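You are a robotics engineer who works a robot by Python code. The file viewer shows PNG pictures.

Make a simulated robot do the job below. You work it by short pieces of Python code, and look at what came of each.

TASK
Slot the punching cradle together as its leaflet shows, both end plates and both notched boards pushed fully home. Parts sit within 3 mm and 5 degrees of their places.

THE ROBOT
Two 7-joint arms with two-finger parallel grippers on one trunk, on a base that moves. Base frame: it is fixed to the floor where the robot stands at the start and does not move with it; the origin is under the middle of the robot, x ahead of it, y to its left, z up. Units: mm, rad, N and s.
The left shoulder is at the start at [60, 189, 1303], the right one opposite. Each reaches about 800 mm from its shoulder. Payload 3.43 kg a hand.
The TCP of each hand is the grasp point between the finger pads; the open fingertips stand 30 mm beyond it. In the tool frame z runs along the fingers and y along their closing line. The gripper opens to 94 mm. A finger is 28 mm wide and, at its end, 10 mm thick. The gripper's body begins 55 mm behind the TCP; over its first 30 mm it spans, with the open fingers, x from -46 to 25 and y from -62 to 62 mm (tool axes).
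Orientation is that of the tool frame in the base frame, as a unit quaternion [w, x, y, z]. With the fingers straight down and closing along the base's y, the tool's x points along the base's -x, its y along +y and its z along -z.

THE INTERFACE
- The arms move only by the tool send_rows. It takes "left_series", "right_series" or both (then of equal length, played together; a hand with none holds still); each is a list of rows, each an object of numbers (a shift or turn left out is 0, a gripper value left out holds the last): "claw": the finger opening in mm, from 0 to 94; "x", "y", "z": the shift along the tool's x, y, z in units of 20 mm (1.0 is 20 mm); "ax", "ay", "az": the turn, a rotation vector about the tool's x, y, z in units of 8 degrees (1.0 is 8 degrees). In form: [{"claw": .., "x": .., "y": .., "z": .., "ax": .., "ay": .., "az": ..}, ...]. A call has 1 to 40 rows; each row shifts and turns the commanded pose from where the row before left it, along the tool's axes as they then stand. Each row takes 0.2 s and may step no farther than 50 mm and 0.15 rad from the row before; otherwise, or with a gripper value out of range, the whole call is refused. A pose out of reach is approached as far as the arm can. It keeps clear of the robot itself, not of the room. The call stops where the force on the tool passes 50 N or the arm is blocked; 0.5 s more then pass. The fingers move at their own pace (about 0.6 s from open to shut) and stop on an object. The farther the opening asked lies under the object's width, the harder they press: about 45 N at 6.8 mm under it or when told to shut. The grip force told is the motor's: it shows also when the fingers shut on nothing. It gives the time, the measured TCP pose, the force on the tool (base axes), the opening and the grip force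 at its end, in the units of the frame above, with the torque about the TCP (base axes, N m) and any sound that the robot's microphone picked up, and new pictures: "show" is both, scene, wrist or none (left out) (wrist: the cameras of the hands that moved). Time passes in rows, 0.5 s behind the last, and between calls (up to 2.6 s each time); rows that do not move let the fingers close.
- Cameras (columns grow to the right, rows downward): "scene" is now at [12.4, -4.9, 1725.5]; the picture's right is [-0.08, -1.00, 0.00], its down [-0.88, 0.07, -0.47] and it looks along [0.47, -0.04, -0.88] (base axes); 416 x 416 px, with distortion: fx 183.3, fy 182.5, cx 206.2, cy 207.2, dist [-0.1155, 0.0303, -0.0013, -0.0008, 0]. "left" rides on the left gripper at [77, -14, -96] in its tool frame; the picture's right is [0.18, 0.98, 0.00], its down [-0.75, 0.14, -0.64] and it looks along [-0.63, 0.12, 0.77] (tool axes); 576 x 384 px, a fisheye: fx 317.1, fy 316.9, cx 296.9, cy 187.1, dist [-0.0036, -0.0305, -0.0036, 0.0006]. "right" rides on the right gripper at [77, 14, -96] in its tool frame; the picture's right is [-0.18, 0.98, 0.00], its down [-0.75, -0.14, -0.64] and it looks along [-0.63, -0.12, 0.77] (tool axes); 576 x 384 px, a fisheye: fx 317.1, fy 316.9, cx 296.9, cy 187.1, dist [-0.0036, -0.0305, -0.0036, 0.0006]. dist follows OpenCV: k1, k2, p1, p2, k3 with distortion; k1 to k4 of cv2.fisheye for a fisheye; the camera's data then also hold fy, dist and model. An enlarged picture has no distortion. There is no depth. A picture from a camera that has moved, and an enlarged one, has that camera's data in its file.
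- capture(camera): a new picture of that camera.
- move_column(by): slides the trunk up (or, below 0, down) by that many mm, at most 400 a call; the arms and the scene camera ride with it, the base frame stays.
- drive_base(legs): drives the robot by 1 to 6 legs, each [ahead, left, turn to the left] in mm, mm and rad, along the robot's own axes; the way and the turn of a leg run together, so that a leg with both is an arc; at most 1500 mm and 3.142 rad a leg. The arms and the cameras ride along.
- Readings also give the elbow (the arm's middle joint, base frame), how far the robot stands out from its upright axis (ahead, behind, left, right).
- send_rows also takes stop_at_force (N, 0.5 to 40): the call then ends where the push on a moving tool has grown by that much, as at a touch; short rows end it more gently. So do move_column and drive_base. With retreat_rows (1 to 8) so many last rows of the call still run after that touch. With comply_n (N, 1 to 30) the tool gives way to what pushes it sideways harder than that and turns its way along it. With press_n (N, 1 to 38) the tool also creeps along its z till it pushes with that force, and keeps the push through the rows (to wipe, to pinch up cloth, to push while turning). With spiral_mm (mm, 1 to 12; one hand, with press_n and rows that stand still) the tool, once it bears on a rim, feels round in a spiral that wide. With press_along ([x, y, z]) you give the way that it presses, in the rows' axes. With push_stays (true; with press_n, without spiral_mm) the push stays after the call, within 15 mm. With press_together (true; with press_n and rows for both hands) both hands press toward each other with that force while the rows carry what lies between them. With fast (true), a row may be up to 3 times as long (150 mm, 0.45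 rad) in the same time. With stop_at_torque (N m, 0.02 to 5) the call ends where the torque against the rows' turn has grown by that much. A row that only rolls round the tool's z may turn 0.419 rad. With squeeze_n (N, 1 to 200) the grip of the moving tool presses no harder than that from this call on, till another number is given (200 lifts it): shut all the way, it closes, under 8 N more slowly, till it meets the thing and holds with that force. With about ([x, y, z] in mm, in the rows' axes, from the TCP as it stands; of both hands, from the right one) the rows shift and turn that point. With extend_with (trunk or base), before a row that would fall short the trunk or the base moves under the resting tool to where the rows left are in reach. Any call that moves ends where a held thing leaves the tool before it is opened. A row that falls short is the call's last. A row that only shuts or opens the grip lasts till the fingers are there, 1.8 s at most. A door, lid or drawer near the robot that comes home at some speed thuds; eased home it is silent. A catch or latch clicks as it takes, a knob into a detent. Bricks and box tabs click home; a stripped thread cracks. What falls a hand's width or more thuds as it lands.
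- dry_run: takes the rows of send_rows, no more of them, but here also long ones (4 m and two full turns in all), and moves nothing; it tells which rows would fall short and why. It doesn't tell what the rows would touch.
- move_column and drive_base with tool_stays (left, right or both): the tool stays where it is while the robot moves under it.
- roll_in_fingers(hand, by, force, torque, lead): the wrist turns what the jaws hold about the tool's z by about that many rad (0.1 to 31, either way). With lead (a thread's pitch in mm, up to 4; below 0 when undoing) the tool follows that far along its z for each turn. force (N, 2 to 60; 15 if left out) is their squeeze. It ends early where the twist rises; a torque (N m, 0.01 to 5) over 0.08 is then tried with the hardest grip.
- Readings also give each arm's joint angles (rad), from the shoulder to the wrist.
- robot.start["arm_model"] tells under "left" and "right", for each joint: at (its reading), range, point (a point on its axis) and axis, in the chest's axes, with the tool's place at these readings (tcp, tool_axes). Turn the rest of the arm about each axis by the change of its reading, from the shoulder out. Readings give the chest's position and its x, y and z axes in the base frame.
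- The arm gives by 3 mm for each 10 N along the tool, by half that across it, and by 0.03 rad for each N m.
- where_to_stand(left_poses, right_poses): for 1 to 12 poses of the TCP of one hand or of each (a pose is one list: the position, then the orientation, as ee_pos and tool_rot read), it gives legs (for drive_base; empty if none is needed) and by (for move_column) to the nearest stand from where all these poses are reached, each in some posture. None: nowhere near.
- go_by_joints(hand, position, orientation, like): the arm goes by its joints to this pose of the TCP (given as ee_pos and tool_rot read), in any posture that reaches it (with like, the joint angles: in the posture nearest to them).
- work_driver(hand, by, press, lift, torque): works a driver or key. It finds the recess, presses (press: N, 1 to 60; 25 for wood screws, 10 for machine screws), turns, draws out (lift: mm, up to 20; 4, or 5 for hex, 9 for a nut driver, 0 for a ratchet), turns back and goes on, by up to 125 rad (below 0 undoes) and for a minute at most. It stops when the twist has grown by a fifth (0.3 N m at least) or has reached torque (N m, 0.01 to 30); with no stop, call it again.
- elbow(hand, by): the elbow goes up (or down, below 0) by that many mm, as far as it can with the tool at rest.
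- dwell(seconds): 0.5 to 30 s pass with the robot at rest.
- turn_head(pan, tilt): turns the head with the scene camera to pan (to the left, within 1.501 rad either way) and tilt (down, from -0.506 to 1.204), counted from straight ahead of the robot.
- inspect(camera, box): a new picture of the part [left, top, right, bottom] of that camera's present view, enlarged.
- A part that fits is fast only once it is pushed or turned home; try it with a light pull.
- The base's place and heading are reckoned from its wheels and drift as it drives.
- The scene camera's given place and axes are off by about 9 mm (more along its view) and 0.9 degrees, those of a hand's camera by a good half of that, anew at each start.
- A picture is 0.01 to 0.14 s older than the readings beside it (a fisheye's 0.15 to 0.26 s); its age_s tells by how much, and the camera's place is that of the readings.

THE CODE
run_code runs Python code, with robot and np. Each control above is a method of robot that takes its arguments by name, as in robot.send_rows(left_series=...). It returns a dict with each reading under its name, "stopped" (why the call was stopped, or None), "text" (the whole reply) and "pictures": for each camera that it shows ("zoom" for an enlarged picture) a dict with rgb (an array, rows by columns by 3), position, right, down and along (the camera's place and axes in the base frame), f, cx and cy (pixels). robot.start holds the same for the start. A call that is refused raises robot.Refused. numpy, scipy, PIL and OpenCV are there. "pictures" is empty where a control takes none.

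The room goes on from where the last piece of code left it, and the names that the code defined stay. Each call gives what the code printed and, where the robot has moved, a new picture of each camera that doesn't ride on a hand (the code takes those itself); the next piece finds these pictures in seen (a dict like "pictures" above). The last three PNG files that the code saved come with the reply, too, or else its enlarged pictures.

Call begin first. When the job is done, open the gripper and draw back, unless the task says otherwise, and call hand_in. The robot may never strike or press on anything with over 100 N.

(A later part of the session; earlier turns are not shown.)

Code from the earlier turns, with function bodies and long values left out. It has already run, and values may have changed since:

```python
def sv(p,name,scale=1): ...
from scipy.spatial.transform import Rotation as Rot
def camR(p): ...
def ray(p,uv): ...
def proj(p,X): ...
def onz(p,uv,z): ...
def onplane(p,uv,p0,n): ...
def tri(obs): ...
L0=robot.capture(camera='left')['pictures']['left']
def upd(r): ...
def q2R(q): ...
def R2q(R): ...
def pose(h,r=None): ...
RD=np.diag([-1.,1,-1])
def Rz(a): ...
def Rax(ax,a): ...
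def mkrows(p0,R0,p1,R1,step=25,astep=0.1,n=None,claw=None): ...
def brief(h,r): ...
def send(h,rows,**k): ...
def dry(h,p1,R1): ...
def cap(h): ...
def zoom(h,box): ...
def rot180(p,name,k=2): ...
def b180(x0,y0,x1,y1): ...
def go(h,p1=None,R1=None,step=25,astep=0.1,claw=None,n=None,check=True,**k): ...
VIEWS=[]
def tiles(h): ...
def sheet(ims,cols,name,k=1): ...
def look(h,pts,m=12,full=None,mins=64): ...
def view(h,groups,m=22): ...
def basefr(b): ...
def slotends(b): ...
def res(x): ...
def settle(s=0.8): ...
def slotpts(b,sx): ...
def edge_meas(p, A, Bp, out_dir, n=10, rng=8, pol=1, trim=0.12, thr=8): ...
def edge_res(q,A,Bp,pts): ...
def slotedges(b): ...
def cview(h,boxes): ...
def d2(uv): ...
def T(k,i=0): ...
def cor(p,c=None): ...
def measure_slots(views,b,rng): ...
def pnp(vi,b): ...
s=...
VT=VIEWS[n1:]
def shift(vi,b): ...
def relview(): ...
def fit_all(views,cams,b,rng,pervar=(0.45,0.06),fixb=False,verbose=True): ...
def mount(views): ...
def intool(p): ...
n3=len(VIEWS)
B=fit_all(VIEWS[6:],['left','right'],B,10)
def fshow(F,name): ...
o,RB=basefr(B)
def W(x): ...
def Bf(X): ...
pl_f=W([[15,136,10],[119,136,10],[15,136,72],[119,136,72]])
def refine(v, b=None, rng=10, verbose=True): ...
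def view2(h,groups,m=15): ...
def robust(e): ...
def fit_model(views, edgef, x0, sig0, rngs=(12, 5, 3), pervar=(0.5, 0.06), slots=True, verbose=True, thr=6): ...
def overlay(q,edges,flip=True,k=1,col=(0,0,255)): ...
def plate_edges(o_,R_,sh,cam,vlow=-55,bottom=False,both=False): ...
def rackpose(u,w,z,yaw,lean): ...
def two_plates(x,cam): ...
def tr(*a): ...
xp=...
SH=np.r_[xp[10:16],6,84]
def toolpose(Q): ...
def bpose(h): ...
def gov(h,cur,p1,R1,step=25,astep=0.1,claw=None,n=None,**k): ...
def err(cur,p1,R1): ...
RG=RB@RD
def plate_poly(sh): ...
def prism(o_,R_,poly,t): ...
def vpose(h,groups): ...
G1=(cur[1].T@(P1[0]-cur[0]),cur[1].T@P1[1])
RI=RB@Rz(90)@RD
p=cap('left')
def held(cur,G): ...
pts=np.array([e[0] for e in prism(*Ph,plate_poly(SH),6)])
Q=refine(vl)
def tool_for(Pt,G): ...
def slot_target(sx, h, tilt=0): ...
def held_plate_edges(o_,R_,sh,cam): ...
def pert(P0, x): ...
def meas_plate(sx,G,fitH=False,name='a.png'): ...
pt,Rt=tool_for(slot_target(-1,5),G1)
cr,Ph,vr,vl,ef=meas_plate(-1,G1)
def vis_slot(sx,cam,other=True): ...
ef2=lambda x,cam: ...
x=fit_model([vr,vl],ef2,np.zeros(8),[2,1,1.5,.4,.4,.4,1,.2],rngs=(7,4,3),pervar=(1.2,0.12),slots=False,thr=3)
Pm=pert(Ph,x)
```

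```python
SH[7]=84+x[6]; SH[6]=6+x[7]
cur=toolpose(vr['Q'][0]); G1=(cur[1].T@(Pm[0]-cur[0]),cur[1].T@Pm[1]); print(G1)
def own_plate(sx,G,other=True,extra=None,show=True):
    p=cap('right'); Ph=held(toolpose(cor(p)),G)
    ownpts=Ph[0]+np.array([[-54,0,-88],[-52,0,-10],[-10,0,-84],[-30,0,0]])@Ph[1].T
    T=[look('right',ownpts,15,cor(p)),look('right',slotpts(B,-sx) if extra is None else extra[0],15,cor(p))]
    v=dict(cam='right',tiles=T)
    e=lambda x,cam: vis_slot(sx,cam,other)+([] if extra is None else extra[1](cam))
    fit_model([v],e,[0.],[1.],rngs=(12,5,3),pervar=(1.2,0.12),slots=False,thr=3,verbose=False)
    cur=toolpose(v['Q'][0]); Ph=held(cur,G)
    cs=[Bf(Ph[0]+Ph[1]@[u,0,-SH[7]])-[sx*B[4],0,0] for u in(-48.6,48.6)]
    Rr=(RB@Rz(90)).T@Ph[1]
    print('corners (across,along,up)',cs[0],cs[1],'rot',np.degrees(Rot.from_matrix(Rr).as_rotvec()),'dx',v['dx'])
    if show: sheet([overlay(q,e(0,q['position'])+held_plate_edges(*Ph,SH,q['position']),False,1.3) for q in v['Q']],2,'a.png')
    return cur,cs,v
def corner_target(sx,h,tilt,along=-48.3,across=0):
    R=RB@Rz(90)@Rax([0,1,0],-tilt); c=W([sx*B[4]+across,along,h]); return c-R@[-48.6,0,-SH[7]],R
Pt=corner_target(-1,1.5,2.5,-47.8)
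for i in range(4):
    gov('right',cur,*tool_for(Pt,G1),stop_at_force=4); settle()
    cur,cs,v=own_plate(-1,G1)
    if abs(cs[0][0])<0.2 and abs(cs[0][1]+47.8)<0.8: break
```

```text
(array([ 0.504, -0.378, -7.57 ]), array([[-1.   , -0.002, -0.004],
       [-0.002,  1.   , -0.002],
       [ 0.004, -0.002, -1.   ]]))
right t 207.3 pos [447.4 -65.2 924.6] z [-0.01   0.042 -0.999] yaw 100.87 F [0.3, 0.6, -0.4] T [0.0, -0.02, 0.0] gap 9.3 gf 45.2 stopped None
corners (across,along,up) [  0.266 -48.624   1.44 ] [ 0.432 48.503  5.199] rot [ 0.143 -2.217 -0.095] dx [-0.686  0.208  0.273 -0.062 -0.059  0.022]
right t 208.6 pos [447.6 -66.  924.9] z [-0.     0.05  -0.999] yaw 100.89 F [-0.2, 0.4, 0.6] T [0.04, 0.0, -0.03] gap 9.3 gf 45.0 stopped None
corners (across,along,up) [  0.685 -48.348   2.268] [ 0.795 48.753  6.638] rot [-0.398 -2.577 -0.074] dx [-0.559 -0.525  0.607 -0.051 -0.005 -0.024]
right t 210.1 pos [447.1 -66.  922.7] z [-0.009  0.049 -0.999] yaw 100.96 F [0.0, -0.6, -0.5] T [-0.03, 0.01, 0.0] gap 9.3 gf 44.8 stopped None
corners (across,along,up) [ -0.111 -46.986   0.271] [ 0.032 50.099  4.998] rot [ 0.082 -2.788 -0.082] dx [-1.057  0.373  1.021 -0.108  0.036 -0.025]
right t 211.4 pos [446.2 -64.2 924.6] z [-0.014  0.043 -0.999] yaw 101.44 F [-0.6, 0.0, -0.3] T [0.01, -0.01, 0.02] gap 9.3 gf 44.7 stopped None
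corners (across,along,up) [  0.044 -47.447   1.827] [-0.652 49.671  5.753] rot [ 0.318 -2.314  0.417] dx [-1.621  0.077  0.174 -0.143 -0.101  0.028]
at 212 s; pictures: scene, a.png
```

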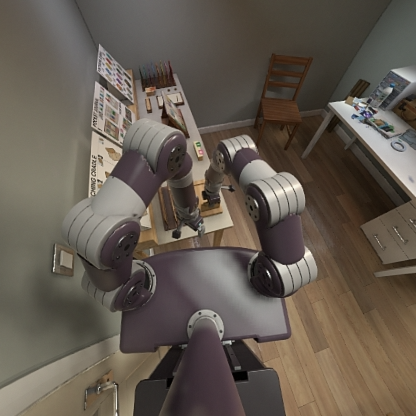

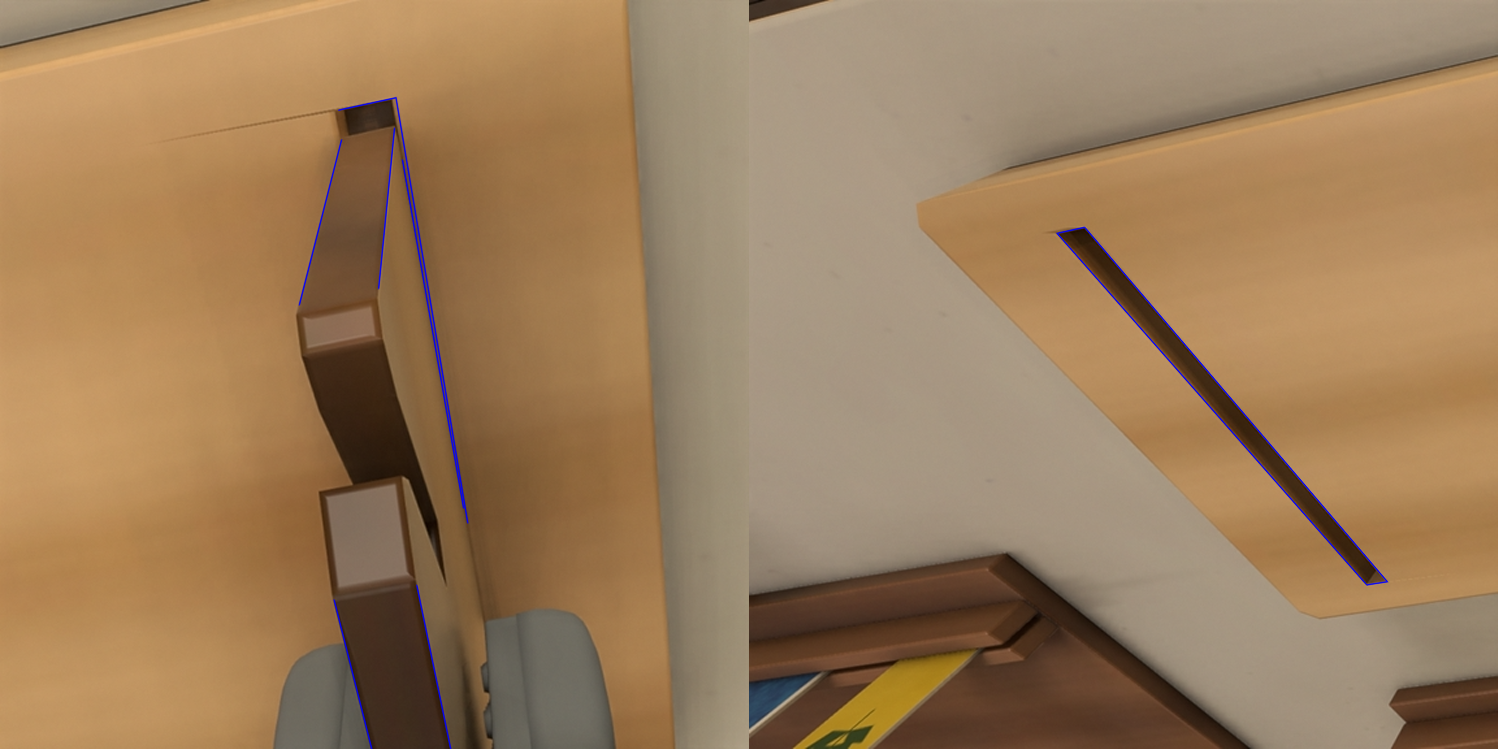

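```python
gov('right',cur,cur[0]+[0,0,-4.5],cur[1],n=4,stop_at_force=5); r=settle(); print(r['right_force'],r['right_ft_torque'])
cur,cs,v=own_plate(-1,G1)
```

```text
right t 213.4 pos [447.8 -64.9 919.8] z [-0.014  0.043 -0.999] yaw 101.44 F [0.7, 0.0, 0.0] T [-0.01, -0.01, 0.0] gap 9.3 gf 45.2 stopped None
[0.5, -0.2, 0.1] [-0.03, 0.0, 0.0]
corners (across,along,up) [  0.167 -47.893  -1.985] [-0.501 49.227  1.889] rot [ 0.286 -2.283  0.4  ] dx [-0.691 -0.053 -0.468 -0.06  -0.101 -0.012]
at 214 s; pictures: scene, a.png
```

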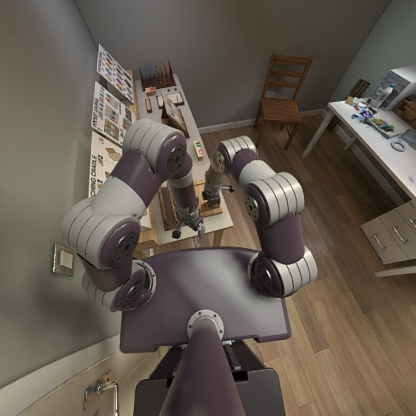

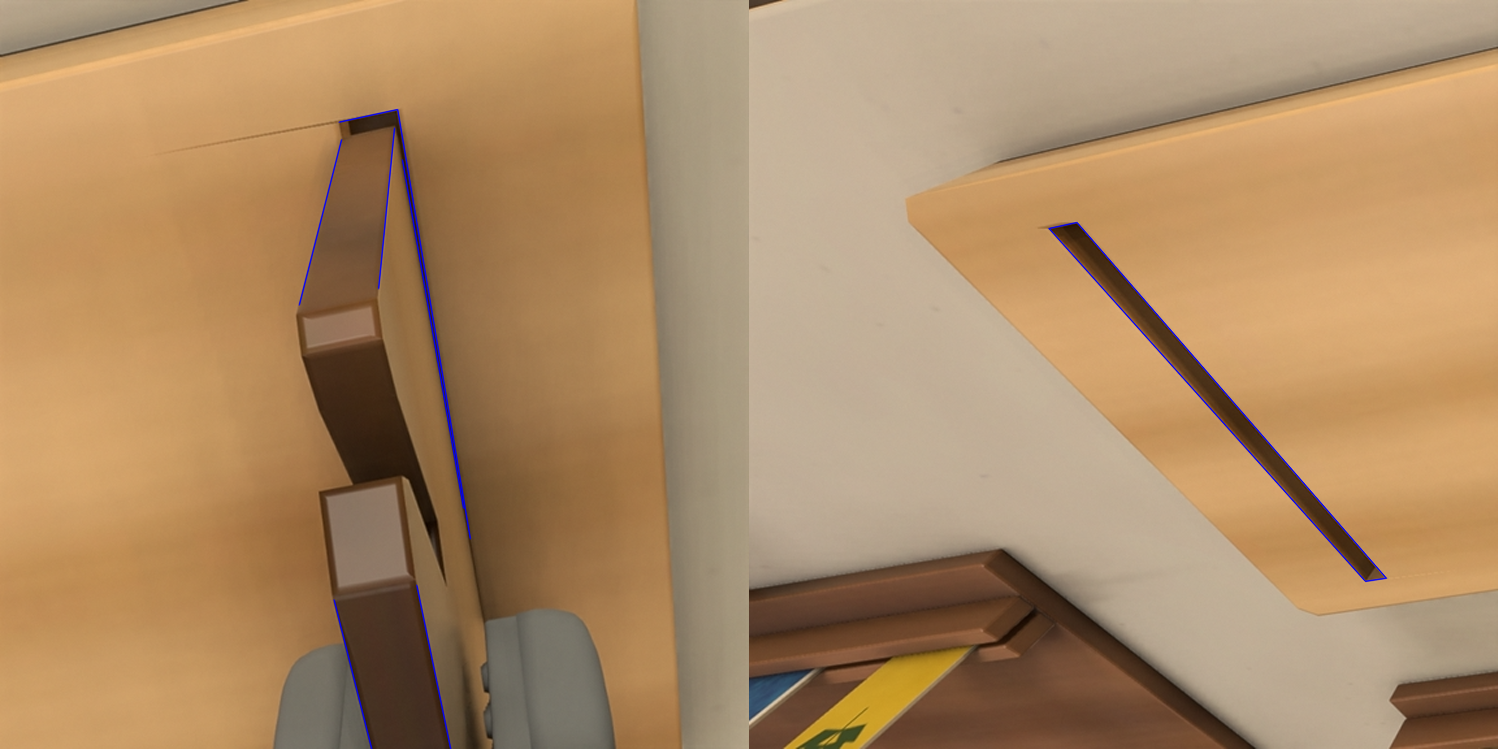

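```python
gov('right',cur,*tool_for(slot_target(-1,-4),G1),n=6,stop_at_force=6); r=settle(); print(r['right_force'],r['right_ft_torque'])
cur,cs,v=own_plate(-1,G1)
```

```text
right t 215.9 pos [445.4 -63.8 915.7] z [ 0.001  0.004 -1.   ] yaw 100.62 F [0.7, 0.1, 0.4] T [0.03, 0.0, 0.01] gap 9.3 gf 45.2 stopped None
[0.7, -0.1, -0.8] [0.04, -0.01, 0.0]
corners (across,along,up) [ -0.061 -48.583  -4.761] [ 0.615 48.614 -4.609] rot [-0.176 -0.089 -0.399] dx [-1.247  0.851  0.052 -0.123 -0.014 -0.034]
at 217 s; pictures: scene, a.png
```

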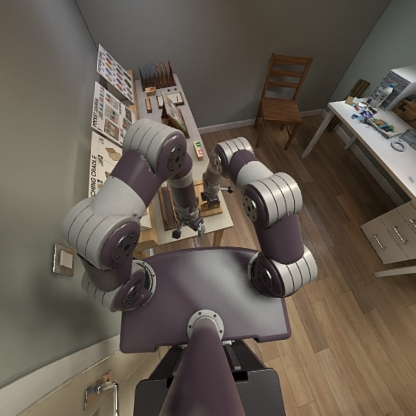

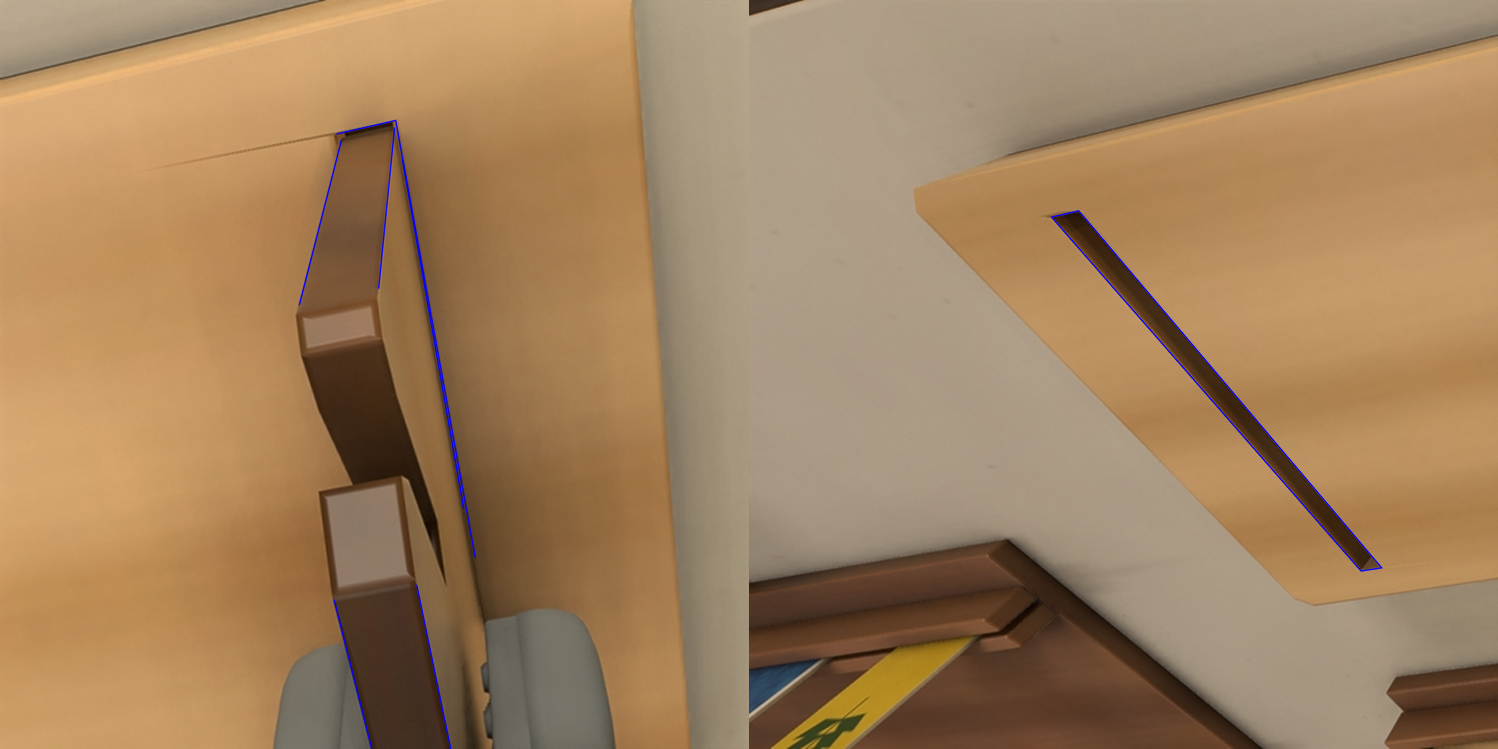

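```python
def steps(h,row,n,fmax,k=1,stop=None):
    out=[]
    for i in range(n):
        r=upd(robot.send_rows(**{h+'_series':[dict(row)]*k+[{},{},{}]},stop_at_force=stop or fmax))
        p,R=pose(h); F=np.array(r[h+'_force']); Tq=np.array(r[h+'_ft_torque'])
        snd=[l for l in r['text'].split('\n') if any(w in l for w in('sound','click','thud','heard','crack'))]
        print(i,Bf(p).round(1),'Ftool',(R.T@F).round(1),'T',(R.T@Tq).round(2),r[h+'_finger_gap'],r['stopped'],snd)
        if r['stopped'] or np.linalg.norm(F)>fmax: break
    return r
r=steps('right',dict(z=1.5/20),12,14)
print(r['text'])
cur,cs,v=own_plate(-1,G1)
```

```text
0 [-83.6   1.5  72.3] Ftool [-0.8 -0.2  0.7] T [ 0.02  0.02 -0.  ] 9.3 None []
1 [-84.4   1.7  70.4] Ftool [-0.1 -0.2  0.6] T [ 0.04 -0.04 -0.03] 9.3 None []
2 [-84.5  -0.2  68.6] Ftool [-0.1 -0.2  0.1] T [-0.03 -0.03 -0.03] 9.3 None []
3 [-84.    0.   67.5] Ftool [-0.5  0.   0.5] T [ 0.04 -0.01  0.01] 9.3 None []
4 [-84.6   0.4  65.3] Ftool [ 0.2 -0.3 -0.5] T [ 0.02  0.02 -0.01] 9.3 None []
5 [-84.3   1.3  63.8] Ftool [ 0.   0.9 -0.7] T [ 0.01  0.05 -0.01] 9.3 None []
6 [-84.1   1.   63.4] Ftool [-0.   0.1 -0.2] T [-0.02 -0.    0.  ] 9.3 None []
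7 [-84.1   1.1  63.1] Ftool [-0.6 -0.6 -5.5] T [-0.04  0.04 -0.02] 9.3 None []
8 [-83.9   1.   63.1] Ftool [-0.5  1.3 -8.4] T [-0.1   0.06 -0.01] 9.3 None []
9 [-83.6   1.1  63. ] Ftool [  0.3   1.2 -12.2] T [-0.1   0.1  -0.07] 9.3 None []
10 [-83.7   1.1  63. ] Ftool [ -0.4   0.2 -15.5] T [-0.02  0.06 -0.04] 9.3 None []
clock: 227.6
left_ee_pos: [294.4, 32.7, 1013.1]
left_tool_rot: [0.002, 0.358, 0.934, 0.0]
left_force: [0.1, -0.5, 1.3]
left_mean force: [-0.23, -0.46, -0.27]
left_ft_torque: [-0.03, -0.01, -0.02]
left_finger_gap: 93.7
left_gripper_force: 0.1
left_joint angles: [-0.59, 0.463, 0.658, 1.96, -0.031, 0.058, -0.112]
left_elbow: [248.2, 60.6, 1487.2]
right_ee_pos: [447.3, -62.5, 906.2]
right_tool_rot: [-0.002, 0.77, -0.638, 0.001]
right_force: [-0.3, 0.3, 15.5]
right_mean force: [-1.26, 1.09, 14.84]
right_ft_torque: [-0.06, 0.01, 0.04]
right_finger_gap: 9.3
right_gripper_force: 45.2
right_joint angles: [-0.316, 0.946, 0.682, 1.183, 0.005, 0.325, -1.447]
right_elbow: [332.1, -100.2, 1352.8]
right joints allow a turn about the tool's z of: [4.363, -1.571]
trunk travel left (down, up): [-875.0, 115.0]
robot x, y, heading: [-2.0, 3.9, 0.0]
stands out: [499.0, 230.0, 280.0, 271.0]
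chest position: [-0.2, 0.4, 1305.8]
chest axes: [[1.0, 0.0, -0.0003], [0.0, 1.0, -0.0002], [0.0003, 0.0002, 1.0]]
head pan, tilt: [-0.079, 1.08]
corners (across,along,up) [  0.181 -48.224 -13.806] [  0.74   48.975 -13.948] rot [-0.166  0.084 -0.329] dx [-0.783 -0.726 -0.412 -0.068 -0.041  0.044]
at 228 s; pictures: scene, a.png
```

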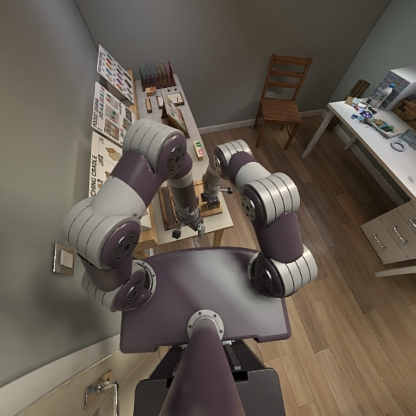

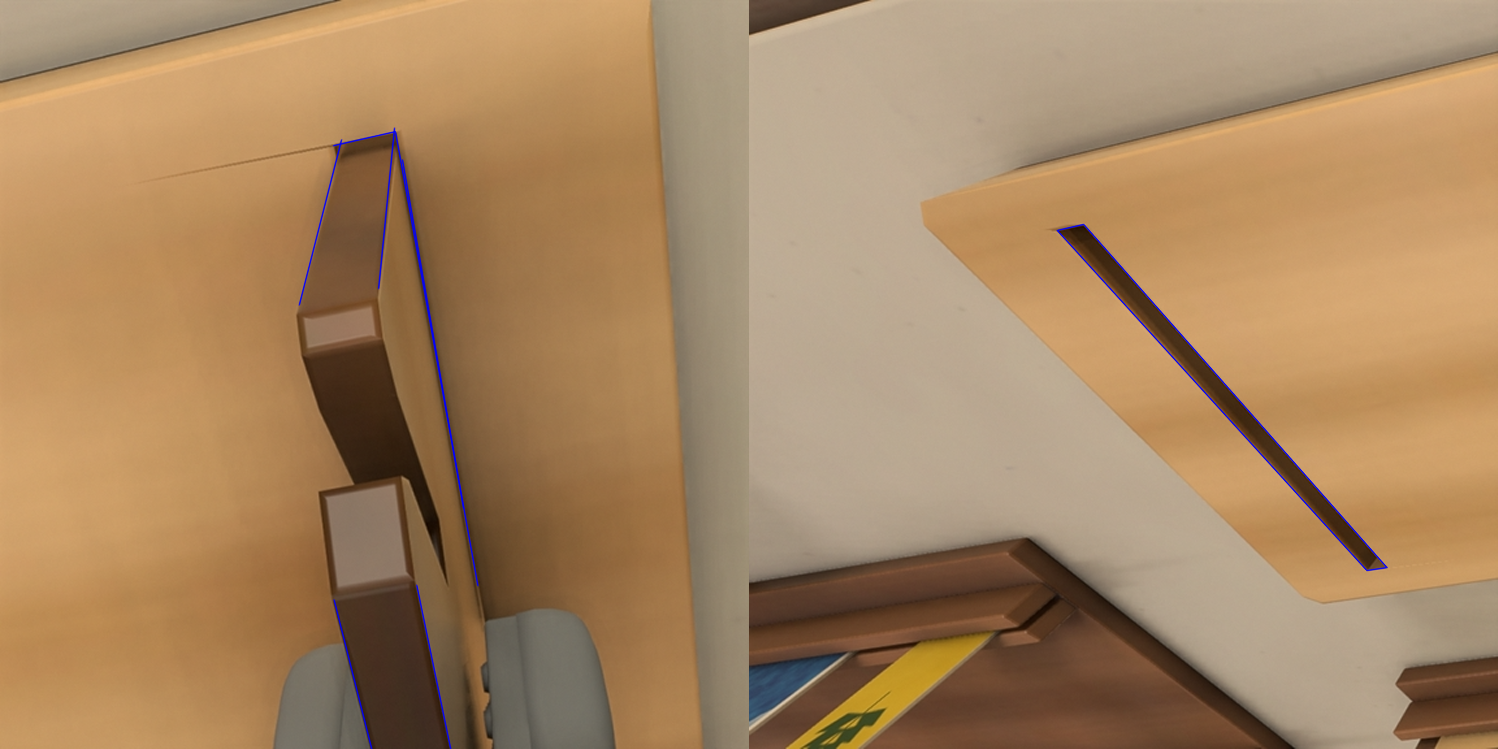

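```python
ims=[]
for v_ in [VT[-1],VIEWS[n3],VIEWS[n3+5]]:
    Q=refine(v_,verbose=False)
    for q in Q[1:2] if v_ is not VIEWS[n3+5] else Q[0:1]:
        E=[]
        for sx in(1,-1):
            Pp=slotpts(B,sx)-[0,0,13.9]; E+=[(Pp[i],Pp[(i+1)%4]) for i in range(4)]
        q2=dict(q); q2['rgb']=np.uint8(255*(q['rgb']/255.)**0.6)
        ims+=[overlay(q2,[],False,1.2),overlay(q2,E,False,1.2)]
sheet(ims,2,'a.png')
```

```text
at 228 s; pictures: none, as the robot has not moved
```

View /workdir/runs/start0/a.png

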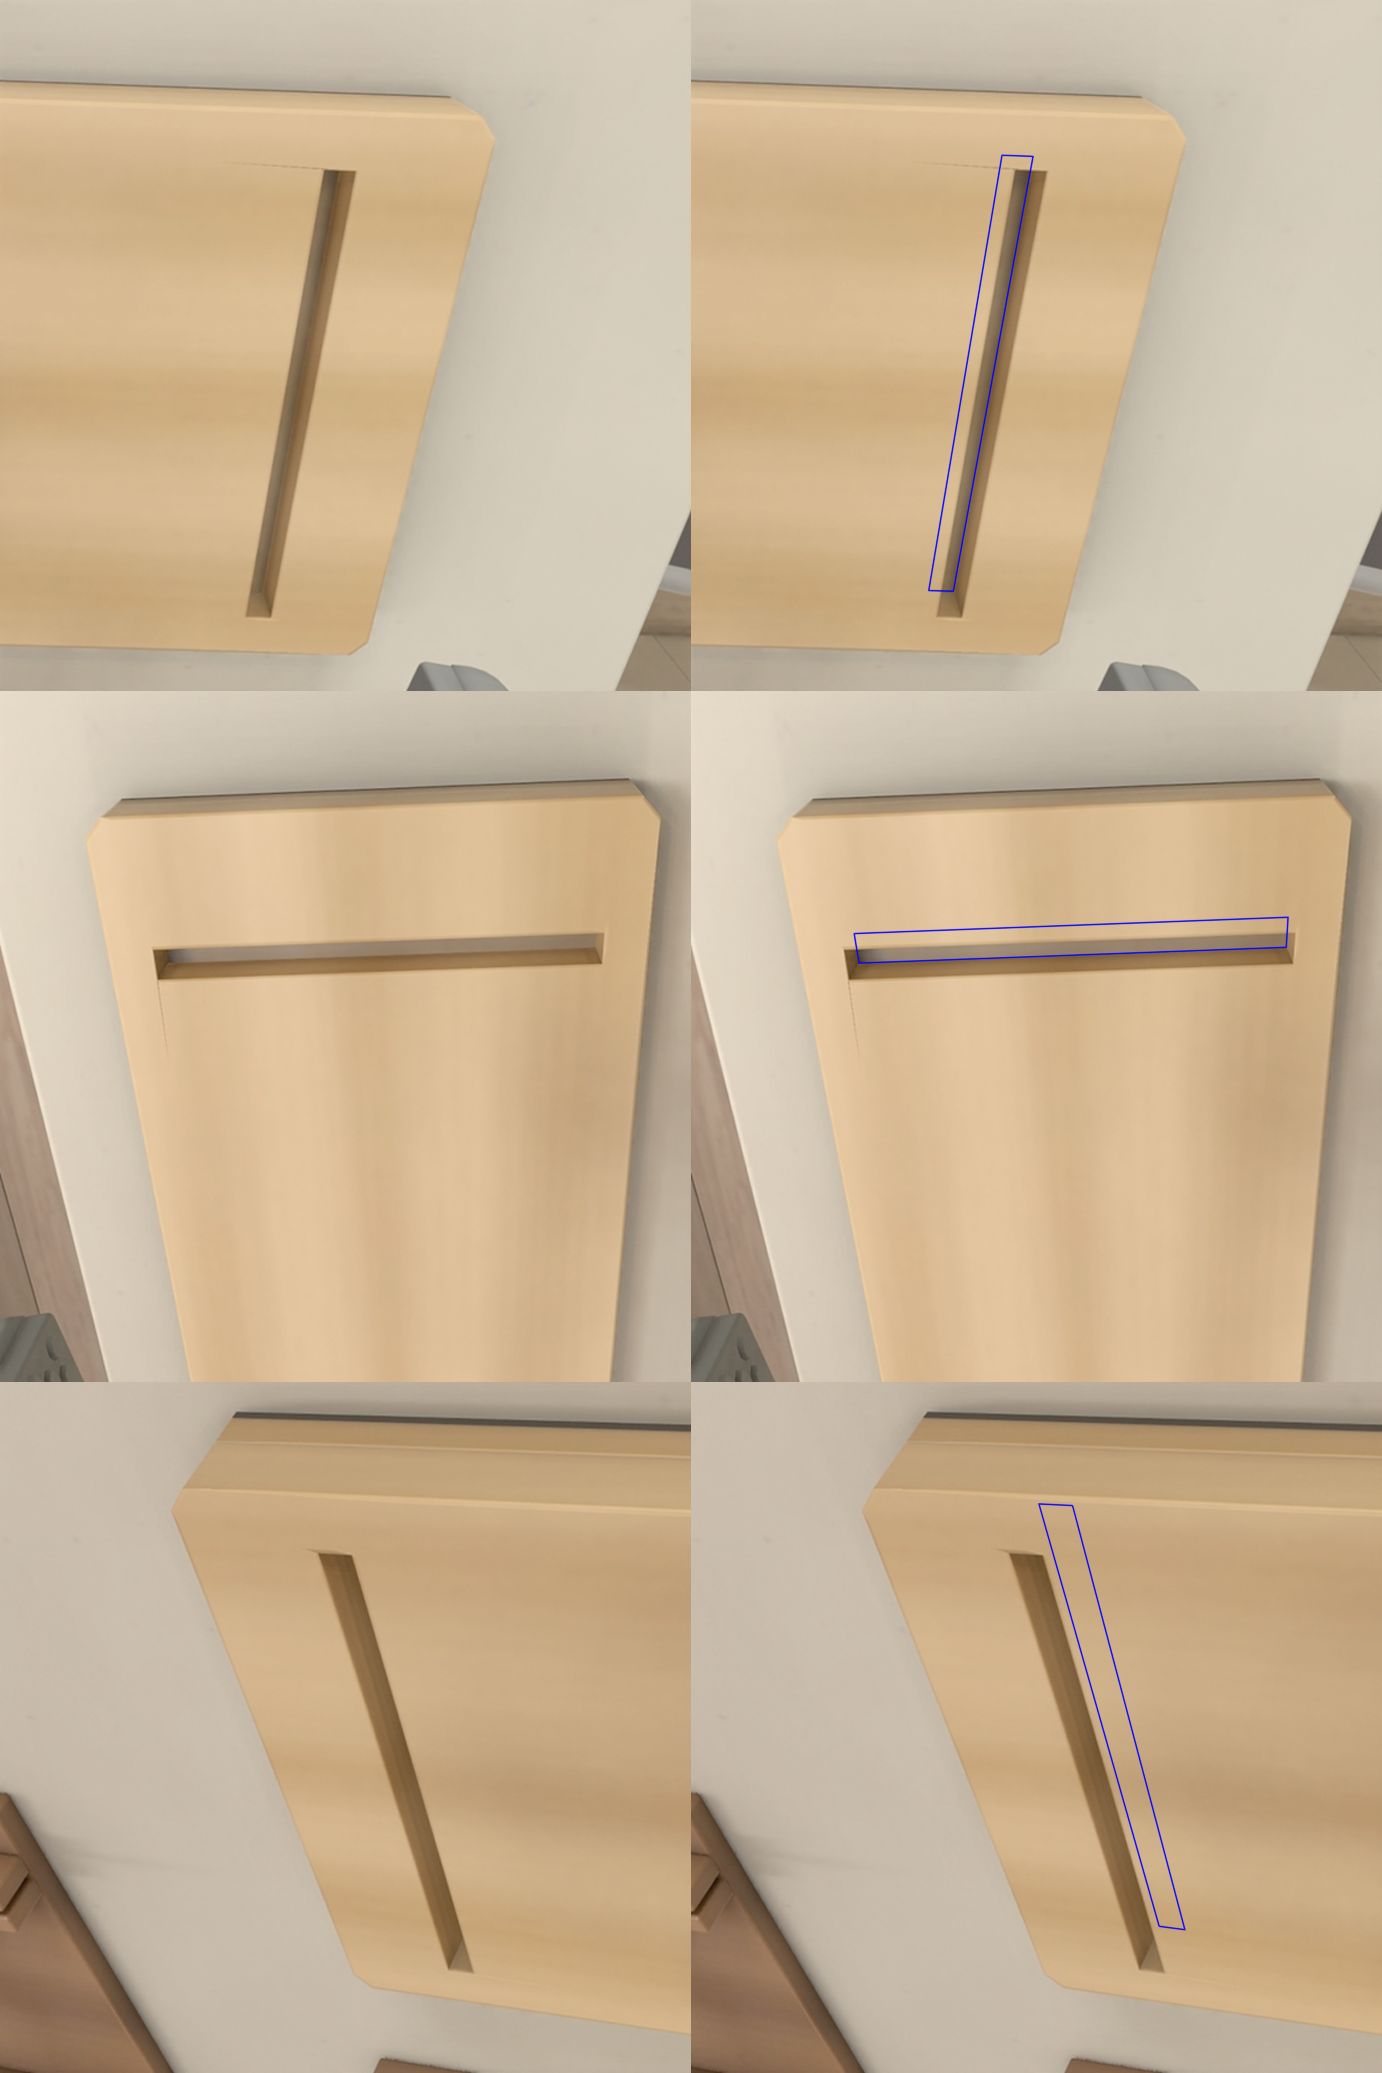

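```python
r=steps('right',dict(z=1.5/20),3,23)
r=steps('right',dict(z=-2.0/20),3,40)
r=send('right',[dict(claw=30)]); settle(0.5)
cur=bpose('right')
gov('right',cur,cur[0]+[0,0,60],cur[1],step=15,stop_at_force=8)
go('left',W([-230,260,230]),Rz(-20)@RD)
pg2=W([67.6,139.1,69.75-12])
go('right',W([-60,0,190]),RI)
go('right',W([67.6,120,190]),RG,claw=34)
gov('right',bpose('right'),pg2+[0,0,58],RG); settle()
v=view2('right',[pl_f,slotpts(B,1)]); Q=refine(v); cur=toolpose(Q[0]); err(cur,pg2,RG)
P2=rackpose(*xp[5:10])
sheet([overlay(Q[0],prism(*P2,plate_poly(SH),6),False,1.5),overlay(Q[1],slotedges(B),False,1.5)],2,'a.png')
```

```text
0 [-83.7   1.   63. ] Ftool [ -1.4   0.7 -18.9] T [-0.07  0.06 -0.02] 9.3 None []
1 [-84.7   2.2  64.8] Ftool [  1.6   1.3 -21.8] T [-0.08  0.07 -0.06] 9.3 None []
2 [-83.    1.2  62.6] Ftool [  0.9   1.2 -27. ] T [-0.15  0.05 -0.05] 9.3 None []
0 [-83.1   1.3  62.6] Ftool [  0.5   2.1 -21.3] T [-0.11  0.01 -0.08] 9.3 None []
1 [-83.3   1.2  62.6] Ftool [ -0.8   0.2 -17. ] T [-0.04  0.05 -0.04] 9.3 None []
2 [-83.5   1.1  62.7] Ftool [ -1.8   0.4 -12. ] T [-0.02 -0.01 -0.06] 9.3 None []
right t 234.8 pos [448.3 -62.6 905.9] z [-0.     0.003 -1.   ] yaw 100.87 F [0.2, 0.9, 0.0] T [0.01, 0.03, 0.01] gap 30.3 gf 0.0 stopped None
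right t 238.1 pos [445.2 -63.5 961. ] z [ 0.001  0.004 -1.   ] yaw 100.87 F [0.4, 0.0, 0.2] T [-0.03, -0.01, -0.01] gap 30.3 gf 0.1 stopped None
Traceback (most recent call last):
  File "code45", line 7, in <module>
    go('left',W([-230,260,230]),Rz(-20)@RD)
    ~~^^^^^^^^^^^^^^^^^^^^^^^^^^^^^^^^^^^^^
  File "code9", line 8, in go
    if 'every row is in reach' not in t: raise RuntimeError(t)
                                         ^^^^^^^^^^^^^^^^^^^^^
RuntimeError: left hand would fall short: row 5, 6 (row 5: the arm would meet the robot's body; short by 3.0 mm and 0.0 rad; the last pose is in reach with the trunk moved by -50.0 mm; with extend_with the robot looks for a place from which the rows are in reach)
at 238 s; pictures: scene
```

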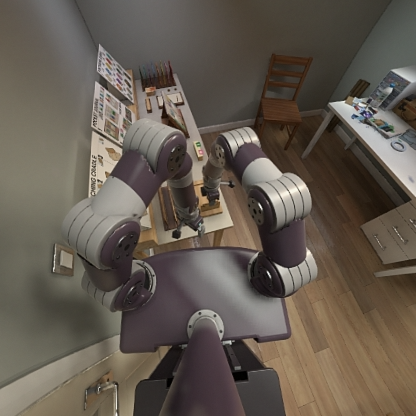

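```python
go('left',[320,220,1110],Rz(-10)@RD)
pg2=W([67.6,139.1,69.75-12])
go('right',W([-60,0,175]),RI)
go('right',W([67.6,120,175]),RG,claw=34)
gov('right',bpose('right'),pg2+[0,0,58],RG); settle()
v=view2('right',[pl_f,slotpts(B,1)]); Q=refine(v); cur=toolpose(Q[0]); err(cur,pg2,RG)
P2=rackpose(*xp[5:10])
sheet([overlay(Q[0],prism(*P2,plate_poly(SH),6),False,1.5),overlay(Q[1],slotedges(B),False,1.5)],2,'a.png')
```

```text
left t 240.9 pos [ 320.2  217.9 1108.6] z [ 0.002 -0.    -1.   ] yaw -10.21 F [1.4, 0.2, -0.6] T [0.06, 0.0, -0.01] gap 93.7 gf 0.2 stopped None
right t 242.6 pos [ 472.3  -60.3 1019.8] z [ 0.001  0.002 -1.   ] yaw 100.87 F [0.6, -0.3, -0.4] T [0.01, 0.01, -0.01] gap 30.3 gf 0.0 stopped None
Traceback (most recent call last):
  File "code46", line 5, in <module>
    go('right',W([67.6,120,175]),RG,claw=34)
    ~~^^^^^^^^^^^^^^^^^^^^^^^^^^^^^^^^^^^^^^
  File "code9", line 8, in go
    if 'every row is in reach' not in t: raise RuntimeError(t)
                                         ^^^^^^^^^^^^^^^^^^^^^
RuntimeError: right hand would fall short: row 15, 16 (row 15: joint 6 at its end (1 is at the shoulder); short by 8.0 mm and 0.07 rad; no clear posture reaches the last pose from here; it does with the base 100.0 mm ahead and 0.0 to the left; it does with the tool turned by [0.209, -0.14, 0.0] rad about the base axes; with extend_with the robot looks for a place from which the rows are in reach)
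at 243 s; pictures: scene
```

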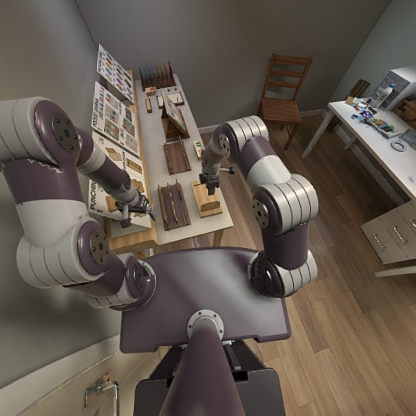

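```python
def drypath(h,wps,cur=None):
    p0,R0=cur or pose(h); rows=[]; ends=[]
    for p1,R1 in wps:
        ang=np.linalg.norm(Rot.from_matrix(R0.T@R1).as_rotvec()); n=int(max(1,np.ceil(ang/0.35),np.ceil(np.linalg.norm(np.array(p1)-p0)/80)))
        rows+=mkrows(p0,R0,p1,R1,n=n); p0,R0=np.array(p1,float),R1; ends.append(len(rows))
    print('waypoint rows',ends); print(robot.dry_run(**{h+'_series':rows})['text'])
drypath('right',[(W([20,30,140]),RG),(pg2+[0,0,58],RG),(pg2,RG),(pg2+[0,0,50],RG),(W([67,30,125]),RG),(W([84,0,110]),RI),(W([84,0,58]),RI)])
```

```text
waypoint rows [5, 7, 8, 9, 11, 16, 17]
right hand would fall short: row 7, 8, 9, 10, 14, 15, 16, 17 (row 7: joint 6 at its end (1 is at the shoulder); short by 32.0 mm and 0.0 rad; no clear posture reaches the last pose from here; it does with the base 100.0 mm ahead and 0.0 to the left; it does with the tool turned by [0.105, -0.506, 0.0] rad about the base axes; with extend_with the robot looks for a place from which the rows are in reach)
at 243 s; pictures: scene
```

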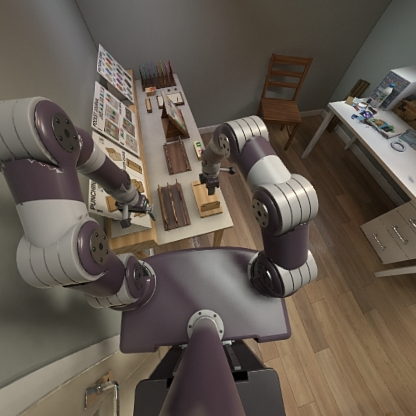

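```python
t3=cor(VIEWS[0]['all'][3])
c=onz(t3,[(1475-1296)/.75,140/.75],821)[0]; c2=onz(t3,[(1362-1296)/.75,430/.75],821)[0]; print('table corner',c,Bf(c),c2,Bf(c2))
pf=cor(vl['full']); print('leg foot',onz(pf,[[576-605/2,384-718/2],[576-594/2,384-708/2],[576-617/2,384-712/2]],0))
def P7(p,R): return [float(a) for a in p]+[float(a) for a in R2q(R)]
RRb=RB@Rax([1,0,0],45)@RD; RLb=RB@Rax([1,0,0],-45)@RD; print(RRb[:,2],RLb[:,2])
rp=[P7(pg2,RG),P7(pg2+[0,0,70],RG),P7(W([84,0,58]),RI),P7(W([84,0,110]),RI),P7(W([0,190,52]),RG),P7(W([0,190,130]),RG),P7(W([0,-49,66]),RRb),P7(W([0,-92,109]),RRb)]
lp=[P7(W([0,241,52]),RG),P7(W([0,241,130]),RG),P7(W([0,49,66]),RLb),P7(W([0,92,109]),RLb)]
print(robot.where_to_stand(left_poses=lp,right_poses=rp)['text'])
go('right',[380,-150,1020],Rz(130)@RD,claw=94); 
go('right',[330,-200,1020],Rz(170)@RD); settle()
pr=cap('right'); rot180(pr,'a.png')
pl=cap('left'); rot180(pl,'b.png')
```

```text
table corner [ 355.717 -177.034  821.   ] [-195.261  -94.11   -22.238] [313.501  11.252 821.   ] [-201.192   98.76   -22.238]
leg foot [[ 369.816 -100.415    0.   ]
 [ 395.292  -94.602    0.   ]
 [ 367.784 -123.437    0.   ]]
[-0.133  0.694 -0.707] [ 0.133 -0.694 -0.707]
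legs: [[75.0, 75.0, 0.0]]
by: -100.0
right t 244.4 pos [ 379.  -150.  1019.1] z [ 0.002  0.004 -1.   ] yaw 130.2 F [0.6, -0.1, 0.2] T [0.0, 0.02, 0.0] gap 93.9 gf 0.1 stopped None
right t 246.5 pos [ 329.5 -199.8 1021.3] z [-0.003 -0.006 -1.   ] yaw 169.67 F [-0.6, -0.3, 0.6] T [-0.02, -0.01, 0.04] gap 93.9 gf 0.0 stopped None
at 247 s; pictures: scene, a.png, b.png
```

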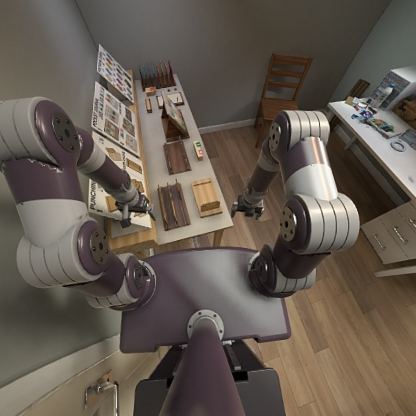

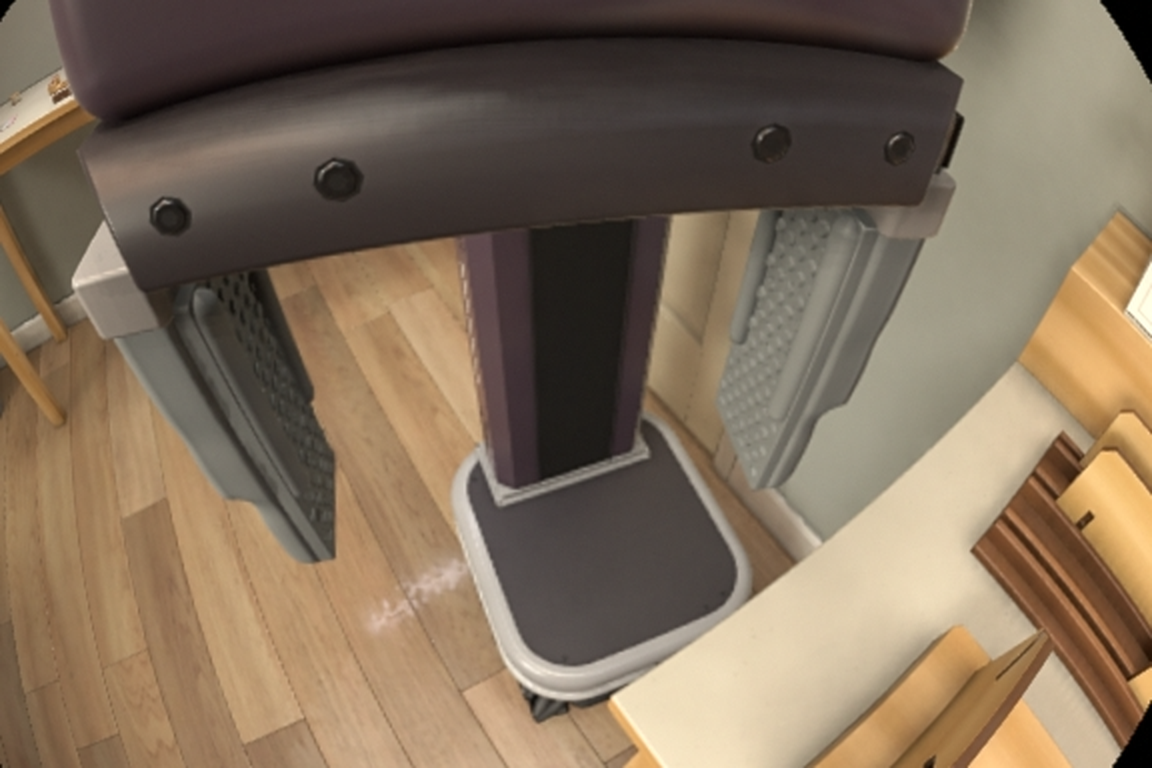

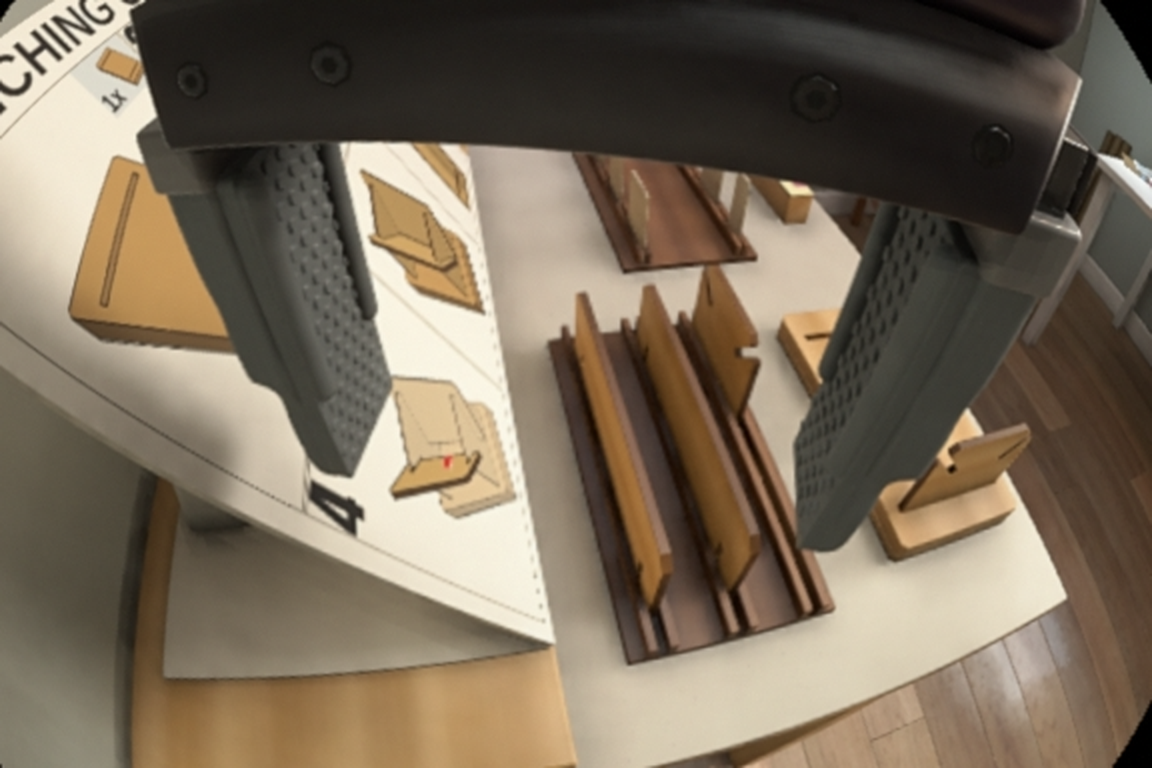

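```python
print('leaflet corner',tri([(cor(L0),s([432,62],1.5)),(cor(pl),[576-553/2,384-643/2])]))
print('skirting',onz(cor(pr),[[576-735/2,384-495/2],[576-795/2,384-560/2]],0))
go('right',[260,-300,950],Rz(100)@RD)
go('right',[240,-300,820],Rz(100)@RD); settle()
pr2=cap('right'); rot180(pr2,'a.png')
```

```text
Traceback (most recent call last):
  File "code49", line 2, in <module>
    print('leaflet corner',tri([(cor(L0),s([432,62],1.5)),(cor(pl),[576-553/2,384-643/2])]))
                                         ~^^^^^^^^^^^^^^
TypeError: 'OptimizeResult' object is not callable
at 247 s; pictures: none, as the robot has not moved
```

```python
X,e=tri([(cor(L0),np.array([432,62])/1.5),(cor(pl),[576-553/2,384-643/2])]); print('leaflet corner',X,e,Bf(X))
X,e=tri([(cor(L0),np.array([743,88])/1.5),(cor(pl),[576-165/2,384-677/2])]); print('leaflet stand back',X,e,Bf(X))
print('skirting',onz(cor(pr),[[576-735/2,384-495/2],[576-795/2,384-560/2]],0))
go('right',[260,-300,950],Rz(100)@RD)
go('right',[240,-300,820],Rz(100)@RD); settle()
pr2=cap('right'); rot180(pr2,'a.png')
```

```text
leaflet corner [331.283 224.958 919.399] [0.22, 0.22] [-143.405  305.272   76.161]
leaflet stand back [292.833 409.169 924.905] [0.26, 0.26] [-146.407  493.428   81.667]
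skirting [[-72.61  354.809   0.   ]
 [111.671 394.12    0.   ]]
right t 250.7 pos [ 260.2 -298.3  947.7] z [ 0.002 -0.001 -1.   ] yaw 99.98 F [-0.1, 0.4, 0.4] T [0.0, 0.0, 0.0] gap 93.9 gf 0.0 stopped None
right t 252.5 pos [ 240.3 -301.2  819.6] z [ 0. -0. -1.] yaw 99.98 F [0.2, 1.0, 0.5] T [-0.03, 0.03, 0.04] gap 93.9 gf 0.2 stopped None
at 253 s; pictures: scene, a.png
```

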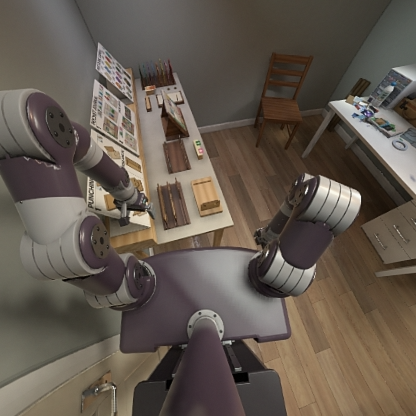

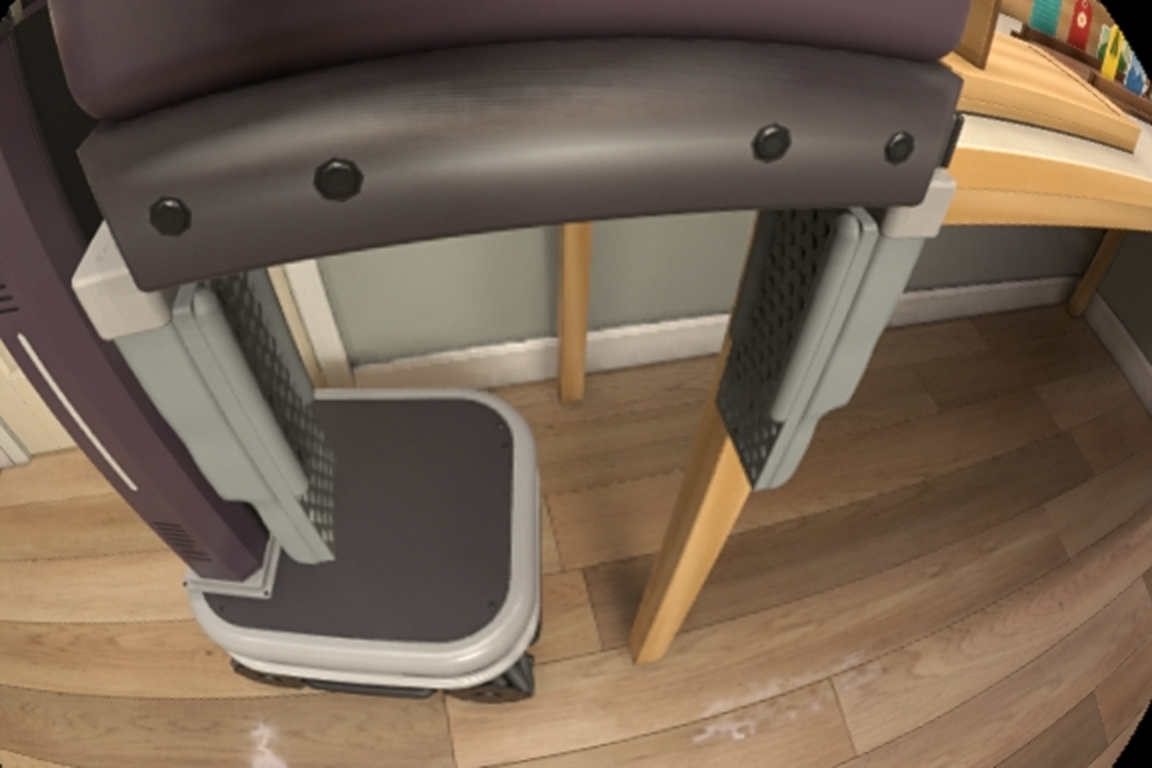

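```python
f2=lambda x,y:[576-x/2,384-y/2]
print('legs',onz(cor(pr2),[f2(561,402),f2(583,402),f2(636,664),f2(630,640),f2(658,662)],0))
print('wheel',onz(cor(pr2),[f2(533,692)],50))
for zz in(150,200,250): print('chassis front',zz,onz(cor(pr2),[f2(541,520),f2(400,388)],zz))
```

```text
legs [[ 266.185  362.341   -0.   ]
 [ 307.003  361.803    0.   ]
 [ 365.154 -132.128    0.   ]
 [ 358.749  -93.733    0.   ]
 [ 397.858 -130.931    0.   ]]
wheel [[ 216.55  -182.327   50.   ]]
chassis front 150 [[230.463  34.094 150.   ]
 [  3.787 272.525 150.   ]]
chassis front 200 [[231.141   7.022 200.   ]
 [ 19.331 229.816 200.   ]]
chassis front 250 [[231.82  -20.05  250.   ]
 [ 34.875 187.108 250.   ]]
at 253 s; pictures: none, as the robot has not moved
```

```python
go('right',[260,-300,1030],Rz(100)@RD)
go('right',[420,-130,1040],Rz(100)@RD)
go('left',[320,170,1120],Rz(0)@RD)
r=upd(robot.drive_base(legs=[[85,30,0]],stop_at_force=10)); print(r['text'])
```

```text
right t 255.5 pos [ 260.2 -302.6 1029. ] z [-0.005  0.004 -1.   ] yaw 100.14 F [-0.2, -0.2, 1.4] T [-0.05, -0.05, 0.0] gap 93.9 gf 0.0 stopped None
right t 258.5 pos [ 423.2 -131.  1043.1] z [ 0.003  0.003 -1.   ] yaw 99.98 F [-0.3, 0.3, 0.0] T [0.0, 0.04, 0.01] gap 93.9 gf 0.1 stopped None
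left t 259.5 pos [ 321.2  168.7 1119.2] z [ 0.  0. -1.] yaw 0.11 F [0.4, -0.5, -0.3] T [-0.06, -0.01, 0.0] gap 93.7 gf 0.0 stopped None
clock: 261.9
left_ee_pos: [406.3, 197.3, 1120.9]
left_tool_rot: [0.0, 0.0, 1.0, 0.0]
left_force: [-0.2, -0.5, -0.5]
left_ft_torque: [-0.01, 0.03, 0.0]
left_finger_gap: 93.7
left_gripper_force: 0.1
left_joint angles: [-0.073, 0.07, 0.641, 2.108, 0.005, 0.319, 0.072]
left_elbow: [284.9, 205.0, 1573.7]
right_ee_pos: [507.1, -102.8, 1042.2]
right_tool_rot: [-0.001, 0.765, -0.644, -0.001]
right_force: [0.5, -0.6, -0.5]
right_ft_torque: [-0.01, -0.02, 0.0]
right_finger_gap: 93.9
right_gripper_force: 0.0
right_joint angles: [-0.157, 0.593, 0.476, 1.744, 0.007, 0.326, -1.595]
right_elbow: [384.7, -121.5, 1492.2]
trunk travel left (down, up): [-888.0, 102.0]
robot x, y, heading: [84.6, 30.1, -0.004]
stands out: [487.0, 247.0, 259.0, 263.0]
chest position: [87.8, 29.1, 1316.0]
chest axes: [[1.0, -0.0038, -0.0023], [0.0038, 1.0, -0.0003], [0.0023, 0.0003, 1.0]]
head pan, tilt: [-0.079, 1.08]
at 262 s; pictures: scene
```

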